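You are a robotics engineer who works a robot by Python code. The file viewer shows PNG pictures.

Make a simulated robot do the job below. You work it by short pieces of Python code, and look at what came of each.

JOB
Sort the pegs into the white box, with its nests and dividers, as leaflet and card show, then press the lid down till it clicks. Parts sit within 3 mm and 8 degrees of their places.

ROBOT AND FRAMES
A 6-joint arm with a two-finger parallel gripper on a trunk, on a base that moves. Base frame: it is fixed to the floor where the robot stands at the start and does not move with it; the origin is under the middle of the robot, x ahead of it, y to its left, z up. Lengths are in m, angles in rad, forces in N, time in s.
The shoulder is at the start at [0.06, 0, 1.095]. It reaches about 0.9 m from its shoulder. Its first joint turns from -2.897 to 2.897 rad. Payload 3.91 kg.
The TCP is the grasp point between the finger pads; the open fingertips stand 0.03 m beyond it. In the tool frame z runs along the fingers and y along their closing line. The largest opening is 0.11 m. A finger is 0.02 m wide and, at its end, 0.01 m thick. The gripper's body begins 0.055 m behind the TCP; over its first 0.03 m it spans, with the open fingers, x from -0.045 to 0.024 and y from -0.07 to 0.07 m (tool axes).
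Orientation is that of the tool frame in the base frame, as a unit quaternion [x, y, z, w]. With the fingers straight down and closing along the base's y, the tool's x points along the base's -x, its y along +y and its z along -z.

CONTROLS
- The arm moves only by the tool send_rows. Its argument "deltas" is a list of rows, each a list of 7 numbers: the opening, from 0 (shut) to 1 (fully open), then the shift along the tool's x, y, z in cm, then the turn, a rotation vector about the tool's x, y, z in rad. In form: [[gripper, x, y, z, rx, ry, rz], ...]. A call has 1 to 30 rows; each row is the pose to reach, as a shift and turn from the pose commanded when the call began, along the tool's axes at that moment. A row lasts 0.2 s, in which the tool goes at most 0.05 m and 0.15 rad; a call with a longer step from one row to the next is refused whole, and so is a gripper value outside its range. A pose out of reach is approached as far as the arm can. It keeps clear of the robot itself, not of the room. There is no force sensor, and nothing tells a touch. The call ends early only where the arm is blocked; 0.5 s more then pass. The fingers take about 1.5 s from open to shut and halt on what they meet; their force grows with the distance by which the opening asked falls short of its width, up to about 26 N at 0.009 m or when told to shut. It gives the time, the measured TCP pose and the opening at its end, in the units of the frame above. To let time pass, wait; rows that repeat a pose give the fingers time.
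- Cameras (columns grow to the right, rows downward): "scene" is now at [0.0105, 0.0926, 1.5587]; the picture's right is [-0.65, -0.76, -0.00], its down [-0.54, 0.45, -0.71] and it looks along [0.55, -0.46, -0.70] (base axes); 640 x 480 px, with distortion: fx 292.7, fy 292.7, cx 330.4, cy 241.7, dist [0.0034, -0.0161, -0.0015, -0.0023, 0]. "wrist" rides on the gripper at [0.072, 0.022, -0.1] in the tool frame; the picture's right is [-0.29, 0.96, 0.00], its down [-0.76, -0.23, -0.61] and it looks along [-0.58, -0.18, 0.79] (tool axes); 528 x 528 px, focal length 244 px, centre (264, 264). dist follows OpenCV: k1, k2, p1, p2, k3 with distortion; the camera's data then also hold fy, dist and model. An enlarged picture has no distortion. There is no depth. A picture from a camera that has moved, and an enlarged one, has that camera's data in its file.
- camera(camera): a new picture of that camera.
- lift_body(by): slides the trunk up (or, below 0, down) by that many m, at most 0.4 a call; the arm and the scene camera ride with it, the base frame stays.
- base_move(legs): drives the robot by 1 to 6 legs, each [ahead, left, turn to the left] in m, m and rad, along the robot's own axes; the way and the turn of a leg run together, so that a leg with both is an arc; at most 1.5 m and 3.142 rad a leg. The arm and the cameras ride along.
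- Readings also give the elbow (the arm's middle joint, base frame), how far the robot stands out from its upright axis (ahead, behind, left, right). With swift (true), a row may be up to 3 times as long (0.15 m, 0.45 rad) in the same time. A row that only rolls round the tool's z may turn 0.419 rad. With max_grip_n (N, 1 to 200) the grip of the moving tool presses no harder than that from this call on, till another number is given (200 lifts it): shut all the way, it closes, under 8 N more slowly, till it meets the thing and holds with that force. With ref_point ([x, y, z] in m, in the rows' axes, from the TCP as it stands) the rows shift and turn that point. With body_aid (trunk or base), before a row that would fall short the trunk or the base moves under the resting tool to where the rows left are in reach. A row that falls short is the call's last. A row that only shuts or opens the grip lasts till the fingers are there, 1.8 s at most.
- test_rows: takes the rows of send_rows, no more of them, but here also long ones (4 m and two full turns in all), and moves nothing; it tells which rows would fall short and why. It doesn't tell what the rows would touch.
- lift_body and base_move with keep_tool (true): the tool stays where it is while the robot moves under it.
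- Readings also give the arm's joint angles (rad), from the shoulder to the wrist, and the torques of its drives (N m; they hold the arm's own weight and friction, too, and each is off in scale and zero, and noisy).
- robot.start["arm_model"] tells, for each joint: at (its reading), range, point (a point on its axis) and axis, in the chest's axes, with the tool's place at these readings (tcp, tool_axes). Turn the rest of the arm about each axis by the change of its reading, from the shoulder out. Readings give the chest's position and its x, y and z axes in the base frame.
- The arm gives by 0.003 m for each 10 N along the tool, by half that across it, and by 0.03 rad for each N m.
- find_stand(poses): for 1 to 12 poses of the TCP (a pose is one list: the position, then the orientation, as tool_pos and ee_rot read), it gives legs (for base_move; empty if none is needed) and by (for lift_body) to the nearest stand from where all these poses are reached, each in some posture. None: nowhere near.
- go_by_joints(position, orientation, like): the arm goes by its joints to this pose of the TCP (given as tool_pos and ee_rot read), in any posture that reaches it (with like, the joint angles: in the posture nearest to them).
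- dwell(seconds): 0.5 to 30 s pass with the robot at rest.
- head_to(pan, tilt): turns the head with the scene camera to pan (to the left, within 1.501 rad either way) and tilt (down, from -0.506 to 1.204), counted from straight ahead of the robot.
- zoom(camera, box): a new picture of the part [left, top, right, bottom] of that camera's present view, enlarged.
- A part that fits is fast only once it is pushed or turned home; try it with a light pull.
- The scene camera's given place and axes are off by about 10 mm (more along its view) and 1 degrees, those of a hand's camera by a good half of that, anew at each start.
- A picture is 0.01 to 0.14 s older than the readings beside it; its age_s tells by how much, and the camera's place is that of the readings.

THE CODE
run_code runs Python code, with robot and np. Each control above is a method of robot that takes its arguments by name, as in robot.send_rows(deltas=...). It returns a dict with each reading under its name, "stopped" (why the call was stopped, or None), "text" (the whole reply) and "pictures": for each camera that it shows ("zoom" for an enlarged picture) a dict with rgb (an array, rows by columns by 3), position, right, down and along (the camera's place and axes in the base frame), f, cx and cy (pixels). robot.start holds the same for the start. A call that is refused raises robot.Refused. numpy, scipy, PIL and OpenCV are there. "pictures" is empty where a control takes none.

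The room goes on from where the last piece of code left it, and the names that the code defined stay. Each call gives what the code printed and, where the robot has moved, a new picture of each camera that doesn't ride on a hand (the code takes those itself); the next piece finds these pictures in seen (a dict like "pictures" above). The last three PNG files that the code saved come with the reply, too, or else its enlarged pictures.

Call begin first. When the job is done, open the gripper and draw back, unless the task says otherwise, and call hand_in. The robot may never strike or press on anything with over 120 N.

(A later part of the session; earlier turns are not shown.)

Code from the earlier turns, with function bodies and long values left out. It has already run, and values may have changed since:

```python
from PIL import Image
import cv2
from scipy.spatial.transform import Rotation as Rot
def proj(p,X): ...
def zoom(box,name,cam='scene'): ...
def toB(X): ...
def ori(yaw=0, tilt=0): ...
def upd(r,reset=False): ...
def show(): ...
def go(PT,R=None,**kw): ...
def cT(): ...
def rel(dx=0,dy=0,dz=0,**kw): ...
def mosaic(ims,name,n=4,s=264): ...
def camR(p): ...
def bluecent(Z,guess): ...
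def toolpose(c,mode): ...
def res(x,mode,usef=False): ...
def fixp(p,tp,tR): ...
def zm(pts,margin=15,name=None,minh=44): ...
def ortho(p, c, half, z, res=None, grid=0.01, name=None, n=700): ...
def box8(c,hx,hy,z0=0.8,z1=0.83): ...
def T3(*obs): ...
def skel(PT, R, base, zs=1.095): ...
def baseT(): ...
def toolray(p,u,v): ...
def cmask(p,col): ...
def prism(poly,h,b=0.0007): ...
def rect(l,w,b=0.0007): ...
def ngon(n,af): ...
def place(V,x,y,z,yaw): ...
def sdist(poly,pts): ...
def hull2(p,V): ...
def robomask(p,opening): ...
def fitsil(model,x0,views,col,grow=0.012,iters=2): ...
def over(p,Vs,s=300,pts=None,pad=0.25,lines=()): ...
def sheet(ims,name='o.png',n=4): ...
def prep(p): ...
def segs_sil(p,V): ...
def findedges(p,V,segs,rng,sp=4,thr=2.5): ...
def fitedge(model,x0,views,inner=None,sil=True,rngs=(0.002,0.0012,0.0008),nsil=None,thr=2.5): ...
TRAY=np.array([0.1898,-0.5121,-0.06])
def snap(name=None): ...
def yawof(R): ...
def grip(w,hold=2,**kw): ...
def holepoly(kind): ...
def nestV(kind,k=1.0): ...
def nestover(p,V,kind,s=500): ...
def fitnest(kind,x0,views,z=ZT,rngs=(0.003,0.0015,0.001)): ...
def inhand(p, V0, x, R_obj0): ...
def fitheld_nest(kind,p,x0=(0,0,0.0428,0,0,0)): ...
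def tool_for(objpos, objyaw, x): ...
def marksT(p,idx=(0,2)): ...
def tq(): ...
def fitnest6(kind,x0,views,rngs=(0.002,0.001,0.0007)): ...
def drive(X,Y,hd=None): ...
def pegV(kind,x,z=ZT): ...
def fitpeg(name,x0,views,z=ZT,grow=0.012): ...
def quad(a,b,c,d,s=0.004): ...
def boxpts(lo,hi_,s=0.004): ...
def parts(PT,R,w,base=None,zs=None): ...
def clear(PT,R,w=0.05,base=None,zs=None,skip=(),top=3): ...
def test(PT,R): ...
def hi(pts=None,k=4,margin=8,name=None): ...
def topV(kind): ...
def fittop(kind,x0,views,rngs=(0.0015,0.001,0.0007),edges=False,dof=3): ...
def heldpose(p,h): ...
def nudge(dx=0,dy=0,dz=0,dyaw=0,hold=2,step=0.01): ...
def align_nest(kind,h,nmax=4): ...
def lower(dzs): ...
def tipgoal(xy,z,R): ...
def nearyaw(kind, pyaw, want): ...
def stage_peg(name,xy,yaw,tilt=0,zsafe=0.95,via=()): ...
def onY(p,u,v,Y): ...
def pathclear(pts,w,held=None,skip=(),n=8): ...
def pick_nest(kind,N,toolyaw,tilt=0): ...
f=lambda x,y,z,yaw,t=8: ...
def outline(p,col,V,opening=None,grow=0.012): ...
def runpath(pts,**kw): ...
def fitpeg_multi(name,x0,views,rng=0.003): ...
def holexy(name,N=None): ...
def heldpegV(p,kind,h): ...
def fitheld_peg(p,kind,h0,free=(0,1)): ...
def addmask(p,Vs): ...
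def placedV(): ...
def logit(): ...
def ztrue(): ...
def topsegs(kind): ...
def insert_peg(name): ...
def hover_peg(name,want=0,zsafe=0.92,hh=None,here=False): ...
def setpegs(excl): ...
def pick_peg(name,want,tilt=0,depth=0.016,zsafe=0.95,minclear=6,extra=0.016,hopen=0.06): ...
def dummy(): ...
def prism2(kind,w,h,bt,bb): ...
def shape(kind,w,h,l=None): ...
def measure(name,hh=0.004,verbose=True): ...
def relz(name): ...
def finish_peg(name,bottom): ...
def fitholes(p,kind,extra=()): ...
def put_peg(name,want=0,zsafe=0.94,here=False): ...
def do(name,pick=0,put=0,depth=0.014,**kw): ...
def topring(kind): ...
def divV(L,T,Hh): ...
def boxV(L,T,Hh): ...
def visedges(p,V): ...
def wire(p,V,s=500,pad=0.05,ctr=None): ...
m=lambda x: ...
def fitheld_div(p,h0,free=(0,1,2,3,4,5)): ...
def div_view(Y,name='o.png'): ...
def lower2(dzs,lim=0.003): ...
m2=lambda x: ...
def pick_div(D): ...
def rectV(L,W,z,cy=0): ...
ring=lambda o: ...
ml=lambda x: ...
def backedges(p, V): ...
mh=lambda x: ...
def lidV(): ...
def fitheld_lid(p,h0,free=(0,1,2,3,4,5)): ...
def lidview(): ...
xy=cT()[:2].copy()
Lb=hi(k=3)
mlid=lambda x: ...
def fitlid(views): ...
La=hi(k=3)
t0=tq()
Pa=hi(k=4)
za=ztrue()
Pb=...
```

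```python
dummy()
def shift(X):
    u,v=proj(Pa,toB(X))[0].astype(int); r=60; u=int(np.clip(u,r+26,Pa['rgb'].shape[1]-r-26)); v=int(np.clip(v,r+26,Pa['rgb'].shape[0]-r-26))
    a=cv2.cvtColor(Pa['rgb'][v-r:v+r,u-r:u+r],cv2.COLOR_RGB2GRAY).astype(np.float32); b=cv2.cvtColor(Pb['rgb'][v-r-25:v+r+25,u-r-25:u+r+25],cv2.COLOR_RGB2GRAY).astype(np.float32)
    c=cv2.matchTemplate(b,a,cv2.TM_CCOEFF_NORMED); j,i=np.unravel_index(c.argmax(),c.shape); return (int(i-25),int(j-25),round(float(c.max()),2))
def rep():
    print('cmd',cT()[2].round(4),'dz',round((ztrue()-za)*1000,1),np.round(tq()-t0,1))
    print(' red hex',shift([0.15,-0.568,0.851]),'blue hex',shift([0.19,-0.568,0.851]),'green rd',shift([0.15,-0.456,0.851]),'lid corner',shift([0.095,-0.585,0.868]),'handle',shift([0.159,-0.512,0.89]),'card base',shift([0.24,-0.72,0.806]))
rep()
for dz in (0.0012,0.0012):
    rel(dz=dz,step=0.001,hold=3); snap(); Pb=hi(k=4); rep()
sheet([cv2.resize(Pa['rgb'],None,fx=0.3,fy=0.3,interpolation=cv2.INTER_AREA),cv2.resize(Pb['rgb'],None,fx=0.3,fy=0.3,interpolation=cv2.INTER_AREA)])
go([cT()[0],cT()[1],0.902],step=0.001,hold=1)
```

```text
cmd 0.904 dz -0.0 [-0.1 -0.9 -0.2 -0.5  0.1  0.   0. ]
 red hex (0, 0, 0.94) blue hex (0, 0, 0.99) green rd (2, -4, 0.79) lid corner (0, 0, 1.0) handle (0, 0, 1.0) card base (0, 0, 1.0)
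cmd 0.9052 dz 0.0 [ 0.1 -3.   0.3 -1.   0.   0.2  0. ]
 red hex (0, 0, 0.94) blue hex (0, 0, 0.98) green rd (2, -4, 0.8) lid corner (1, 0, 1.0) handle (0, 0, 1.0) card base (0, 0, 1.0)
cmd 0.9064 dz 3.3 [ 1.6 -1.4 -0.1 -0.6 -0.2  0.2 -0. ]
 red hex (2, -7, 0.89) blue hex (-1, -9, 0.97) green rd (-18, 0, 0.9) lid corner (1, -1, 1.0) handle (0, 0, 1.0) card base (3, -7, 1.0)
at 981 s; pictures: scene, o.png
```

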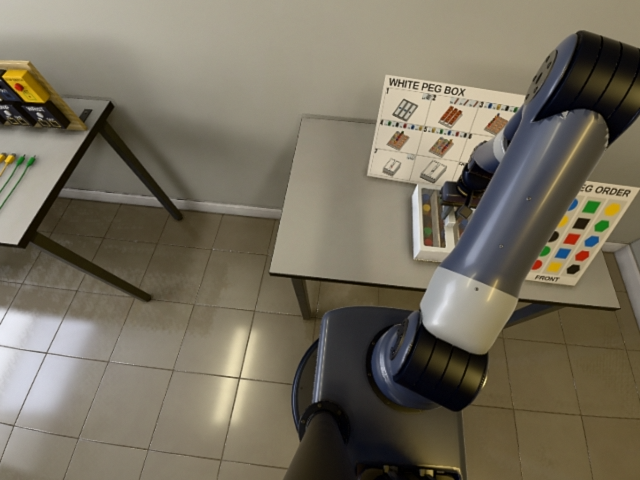

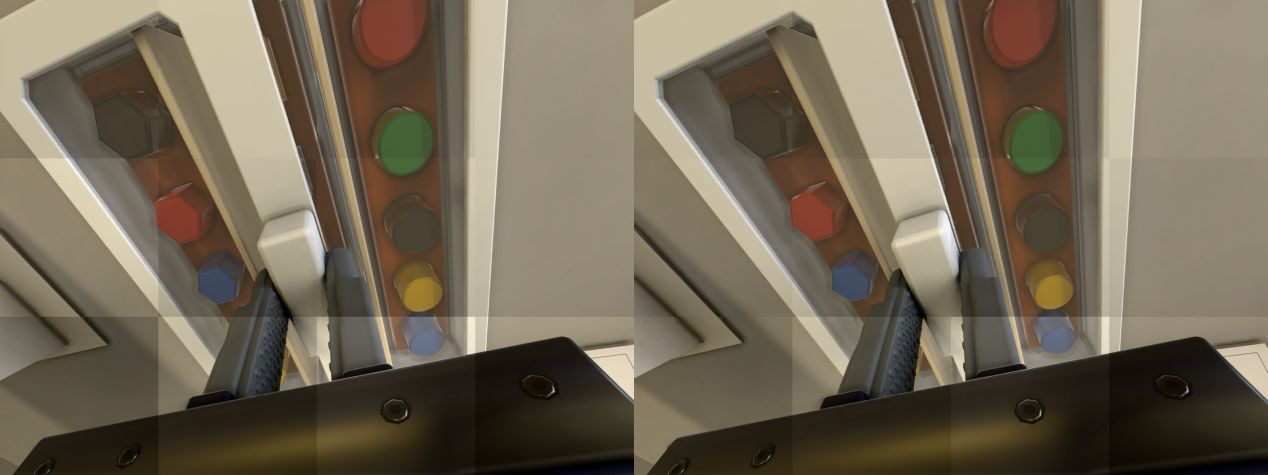

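```python
def pulltest(z0,steps):
    global Pa,Pb,za,t0
    go([cT()[0],cT()[1],z0],step=0.001,hold=2); t0=tq(); snap(); Pa=hi(k=4); za=ztrue(); print('start',round(za,4),t0)
    for dz in steps:
        rel(dz=dz,step=0.001,hold=3); snap(); Pb=hi(k=4)
        print('  cmd +',round((cT()[2]-z0)*1000,1),'dz',round((ztrue()-za)*1000,1),np.round(tq()-t0,1),'blue hex',shift([0.19,-0.568,0.851]),'card',shift([0.24,-0.72,0.806]),'handle',shift([0.159,-0.512,0.89]))
dummy(); print('unpressed'); pulltest(0.9025,[0.0015,0.0012,0.0012])
rel(dz=0.003,step=0.001,hold=1); print('hanging free'); pulltest(0.9055,[0.0015,0.0012])
```

```text
unpressed
start 0.9029 [ -2.01 -16.41   0.87  -3.64   0.02  -0.66  -0.02]
  cmd + 1.5 dz -0.0 [-0.  -0.9 -0.1 -0.3  0.   0.1  0. ] blue hex (0, 0, 0.98) card (0, 0, 1.0) handle (0, 0, 1.0)
  cmd + 2.7 dz 1.7 [ 0.5 -1.   0.2  0.7 -0.1  0.5  0. ] blue hex (3, -5, 0.96) card (4, -4, 1.0) handle (0, 0, 1.0)
  cmd + 3.9 dz 2.7 [ 0.5 -0.6 -0.2  0.3 -0.1  0.5 -0. ] blue hex (6, -7, 0.96) card (7, -5, 0.99) handle (0, 0, 1.0)
hanging free
start 0.9042 [ -1.85 -16.85   0.94  -3.86   0.06  -0.39  -0.07]
  cmd + 1.5 dz 1.7 [ 0.3  0.  -0.   0.8 -0.2  0.3  0. ] blue hex (4, -4, 0.97) card (4, -4, 1.0) handle (0, 0, 1.0)
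  cmd + 2.7 dz 2.7 [ 0.3 -0.2 -0.1  0.5 -0.2  0.2  0. ] blue hex (7, -5, 0.95) card (7, -5, 1.0) handle (0, 0, 1.0)
at 990 s; pictures: scene, o.png
```

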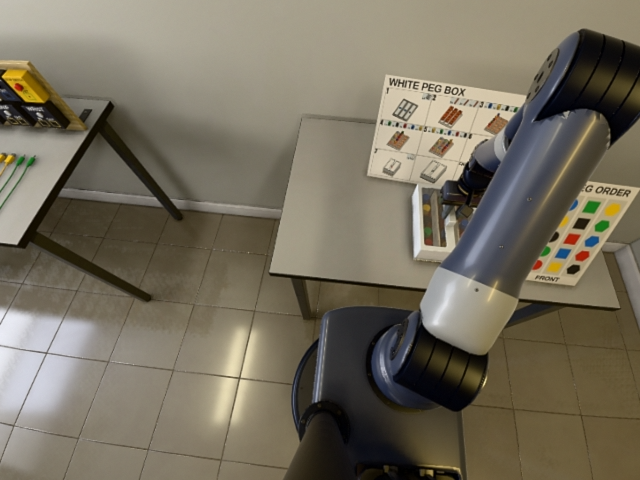

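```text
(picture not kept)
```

```python
def press():
    go([0.1903,-0.5123,0.94],ori(0),step=0.01,hold=1); grip(0,max_grip_n=200); go([0.1903,-0.5123,0.926],step=0.005,hold=2); t0=tq()
    for z in (0.921,0.913,0.905):
        go([0.1903,-0.5123,z],step=0.0015,hold=2); print(' press',z,round(ztrue(),4),np.round(tq()-t0,1))
    upd(robot.dwell(seconds=1.0)); go([0.1903,-0.5123,0.94],step=0.004,hold=1); grip(0.045)
dummy()
go([cT()[0],cT()[1],0.901],step=0.001,hold=2); rel(dz=0.001); grip(0.045); rel(dz=0.035,step=0.01); press()
go([0.1897,-0.5123,0.9025],step=0.01,hold=2); print(grip(0,max_grip_n=10)); pulltest(0.9025,[0.0015,0.001])
go([cT()[0],cT()[1],0.902],step=0.001,hold=2); grip(0.045); rel(dz=0.035,step=0.01)
```

```text
press 0.921 0.9228 [-0.7  2.4 -0.2  0.4  0.1 -0.4  0. ]
 press 0.913 0.9228 [-0.4 10.7 -0.4  3.   0.1 -1.  -0. ]
 press 0.905 0.9227 [-0.4 17.6 -0.2  5.6  0.1 -1.5 -0. ]
0.0217
start 0.9018 [ -2.62 -16.22   1.07  -2.13   0.24   0.24  -0.07]
  cmd + 1.5 dz -0.0 [-0.1 -1.1 -0.2 -0.3 -0.1  0.1  0.1] blue hex (0, 0, 0.98) card (0, 0, 1.0) handle (0, 0, 1.0)
  cmd + 2.5 dz -0.0 [ 0.  -2.2 -0.4 -0.4  0.   0.1  0. ] blue hex (0, 0, 0.98) card (0, 0, 1.0) handle (0, 0, 1.0)
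at 1016 s; pictures: scene, o.png
```

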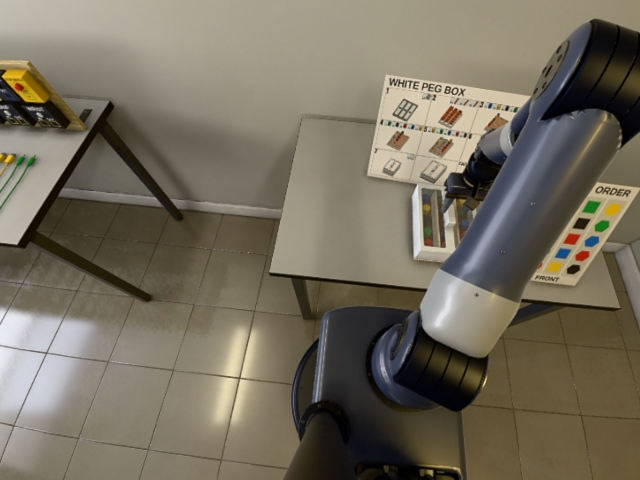

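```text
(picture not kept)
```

```python
press(); go([0.19,-0.512,1.0],g=1)
FV=[]
for P,y in [([0.10,-0.5,1.03],0),([0.19,-0.40,1.0],-90),([0.19,-0.58,1.03],90)]:
    go([cT()[0],cT()[1],1.04]); go([0.19,-0.45,1.04],ori(y)); go(P,ori(y),hold=2); snap(); FV.append(hi(box8(TRAY,0.115,0.09,0.8,0.89),k=3))
print('lid',fitlid(FV))
go([0.19,-0.5,1.06]); go([0.15,-0.4,1.1],ori(0)); go([0.0,-0.12,1.2],ori(0)); show()
a=ortho(FV[0],TRAY,(0.135,0.105),0.851,n=600,grid=0); b=ortho(FV[1],TRAY,(0.135,0.105),0.851,n=600,grid=0); c=ortho(FV[2],TRAY,(0.135,0.105),0.851,n=600,grid=0); sheet([a,b,c])
robot.head_to(pan=-0.3,tilt=1.0); S9=robot.camera(camera='scene')['pictures']['scene']; uv=proj(S9,toB([0.19,-0.512,0.84]))[0]
Z=zoom([int(uv[0]-80),int(uv[1]-60),int(uv[0]+80),int(uv[1]+60)],'z1.png')
```

```text
press 0.921 0.9224 [-0.2  2.4 -0.1  0.4 -0.   0.1  0. ]
 press 0.913 0.9224 [-0.1  9.8  0.2  3.2  0.  -0.5  0. ]
 press 0.905 0.9231 [-1.  18.1  0.6  6.3  0.2 -0.8  0. ]
lid (array([ 0.191 , -0.5118,  0.8089, -0.0224, -0.2292,  0.296 ]), 0.31, 1468)
T [-0.0008 -0.1215  1.1997] ypr [ 0.19  0.15 -0.07] cmd-meas mm [0.8 1.5 0.3] open 0.1099 q [-0.796  0.112  0.     1.663  0.003  1.368  0.799] stop None
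at 1055 s; pictures: scene, o.png, z1.png
```

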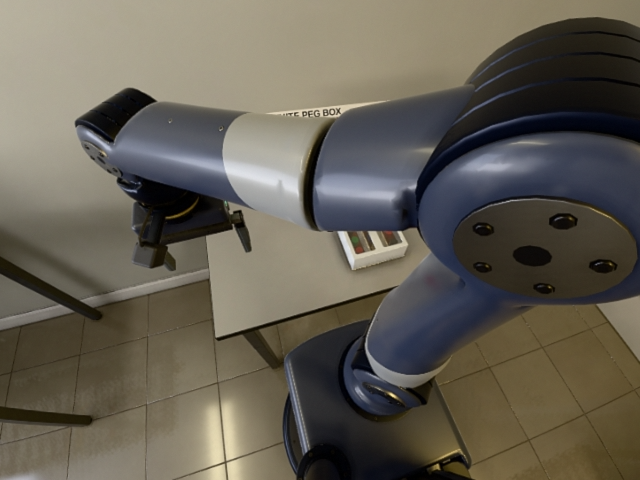

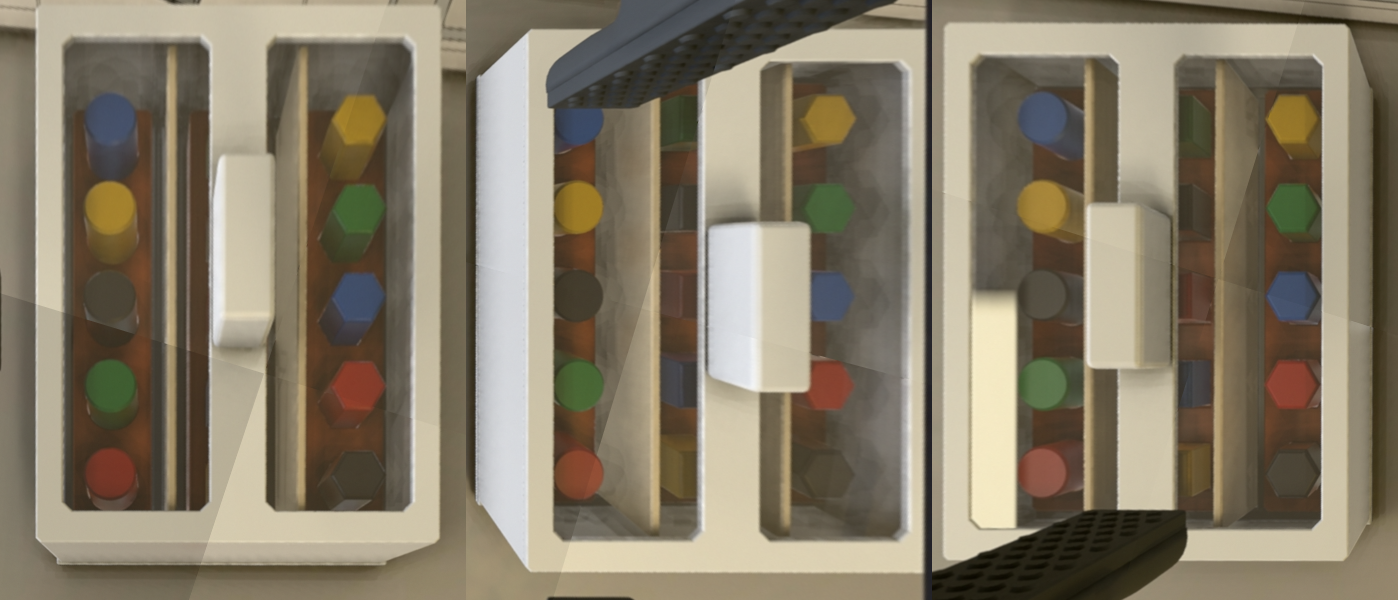

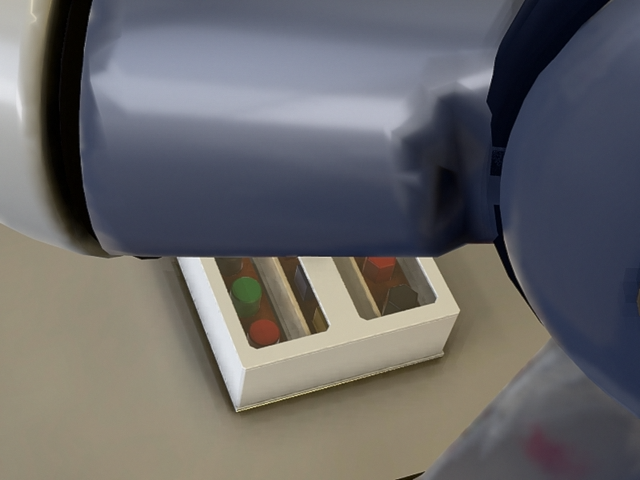

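```python
go([0.08,-0.36,1.22],ori(0)); drive(-0.48,-0.5,0); go([-0.15,-0.72,1.22],ori(-40)); go([-0.35,-0.9,1.22],ori(-70)); robot.head_to(pan=0,tilt=0.8)
Z=zoom([190,120,560,340],'z1.png'); show()
```

```text
base [-0.4805 -0.4969] 0.4 None
T [-0.3505 -0.9002  1.2204] ypr [-70.03   0.03   0.11] cmd-meas mm [ 0.5  0.2 -0.4] open 0.1099 q [ 1.408  0.297  0.     1.395  0.002  1.45  -0.18 ] stop None
at 1065 s; pictures: scene, z1.png
```

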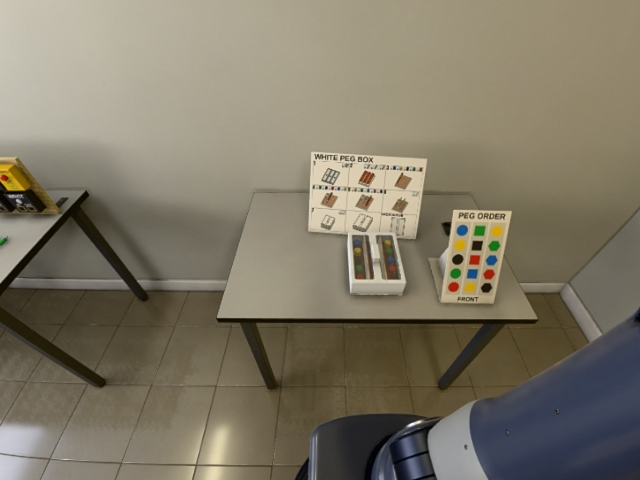

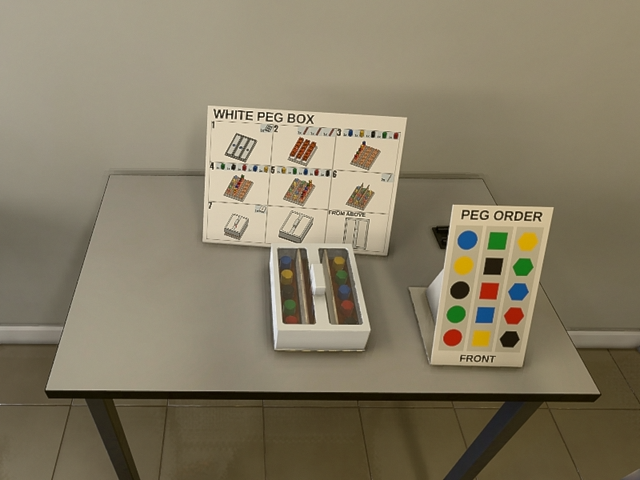

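Request:
hand_in()

```text
Handed in.
```

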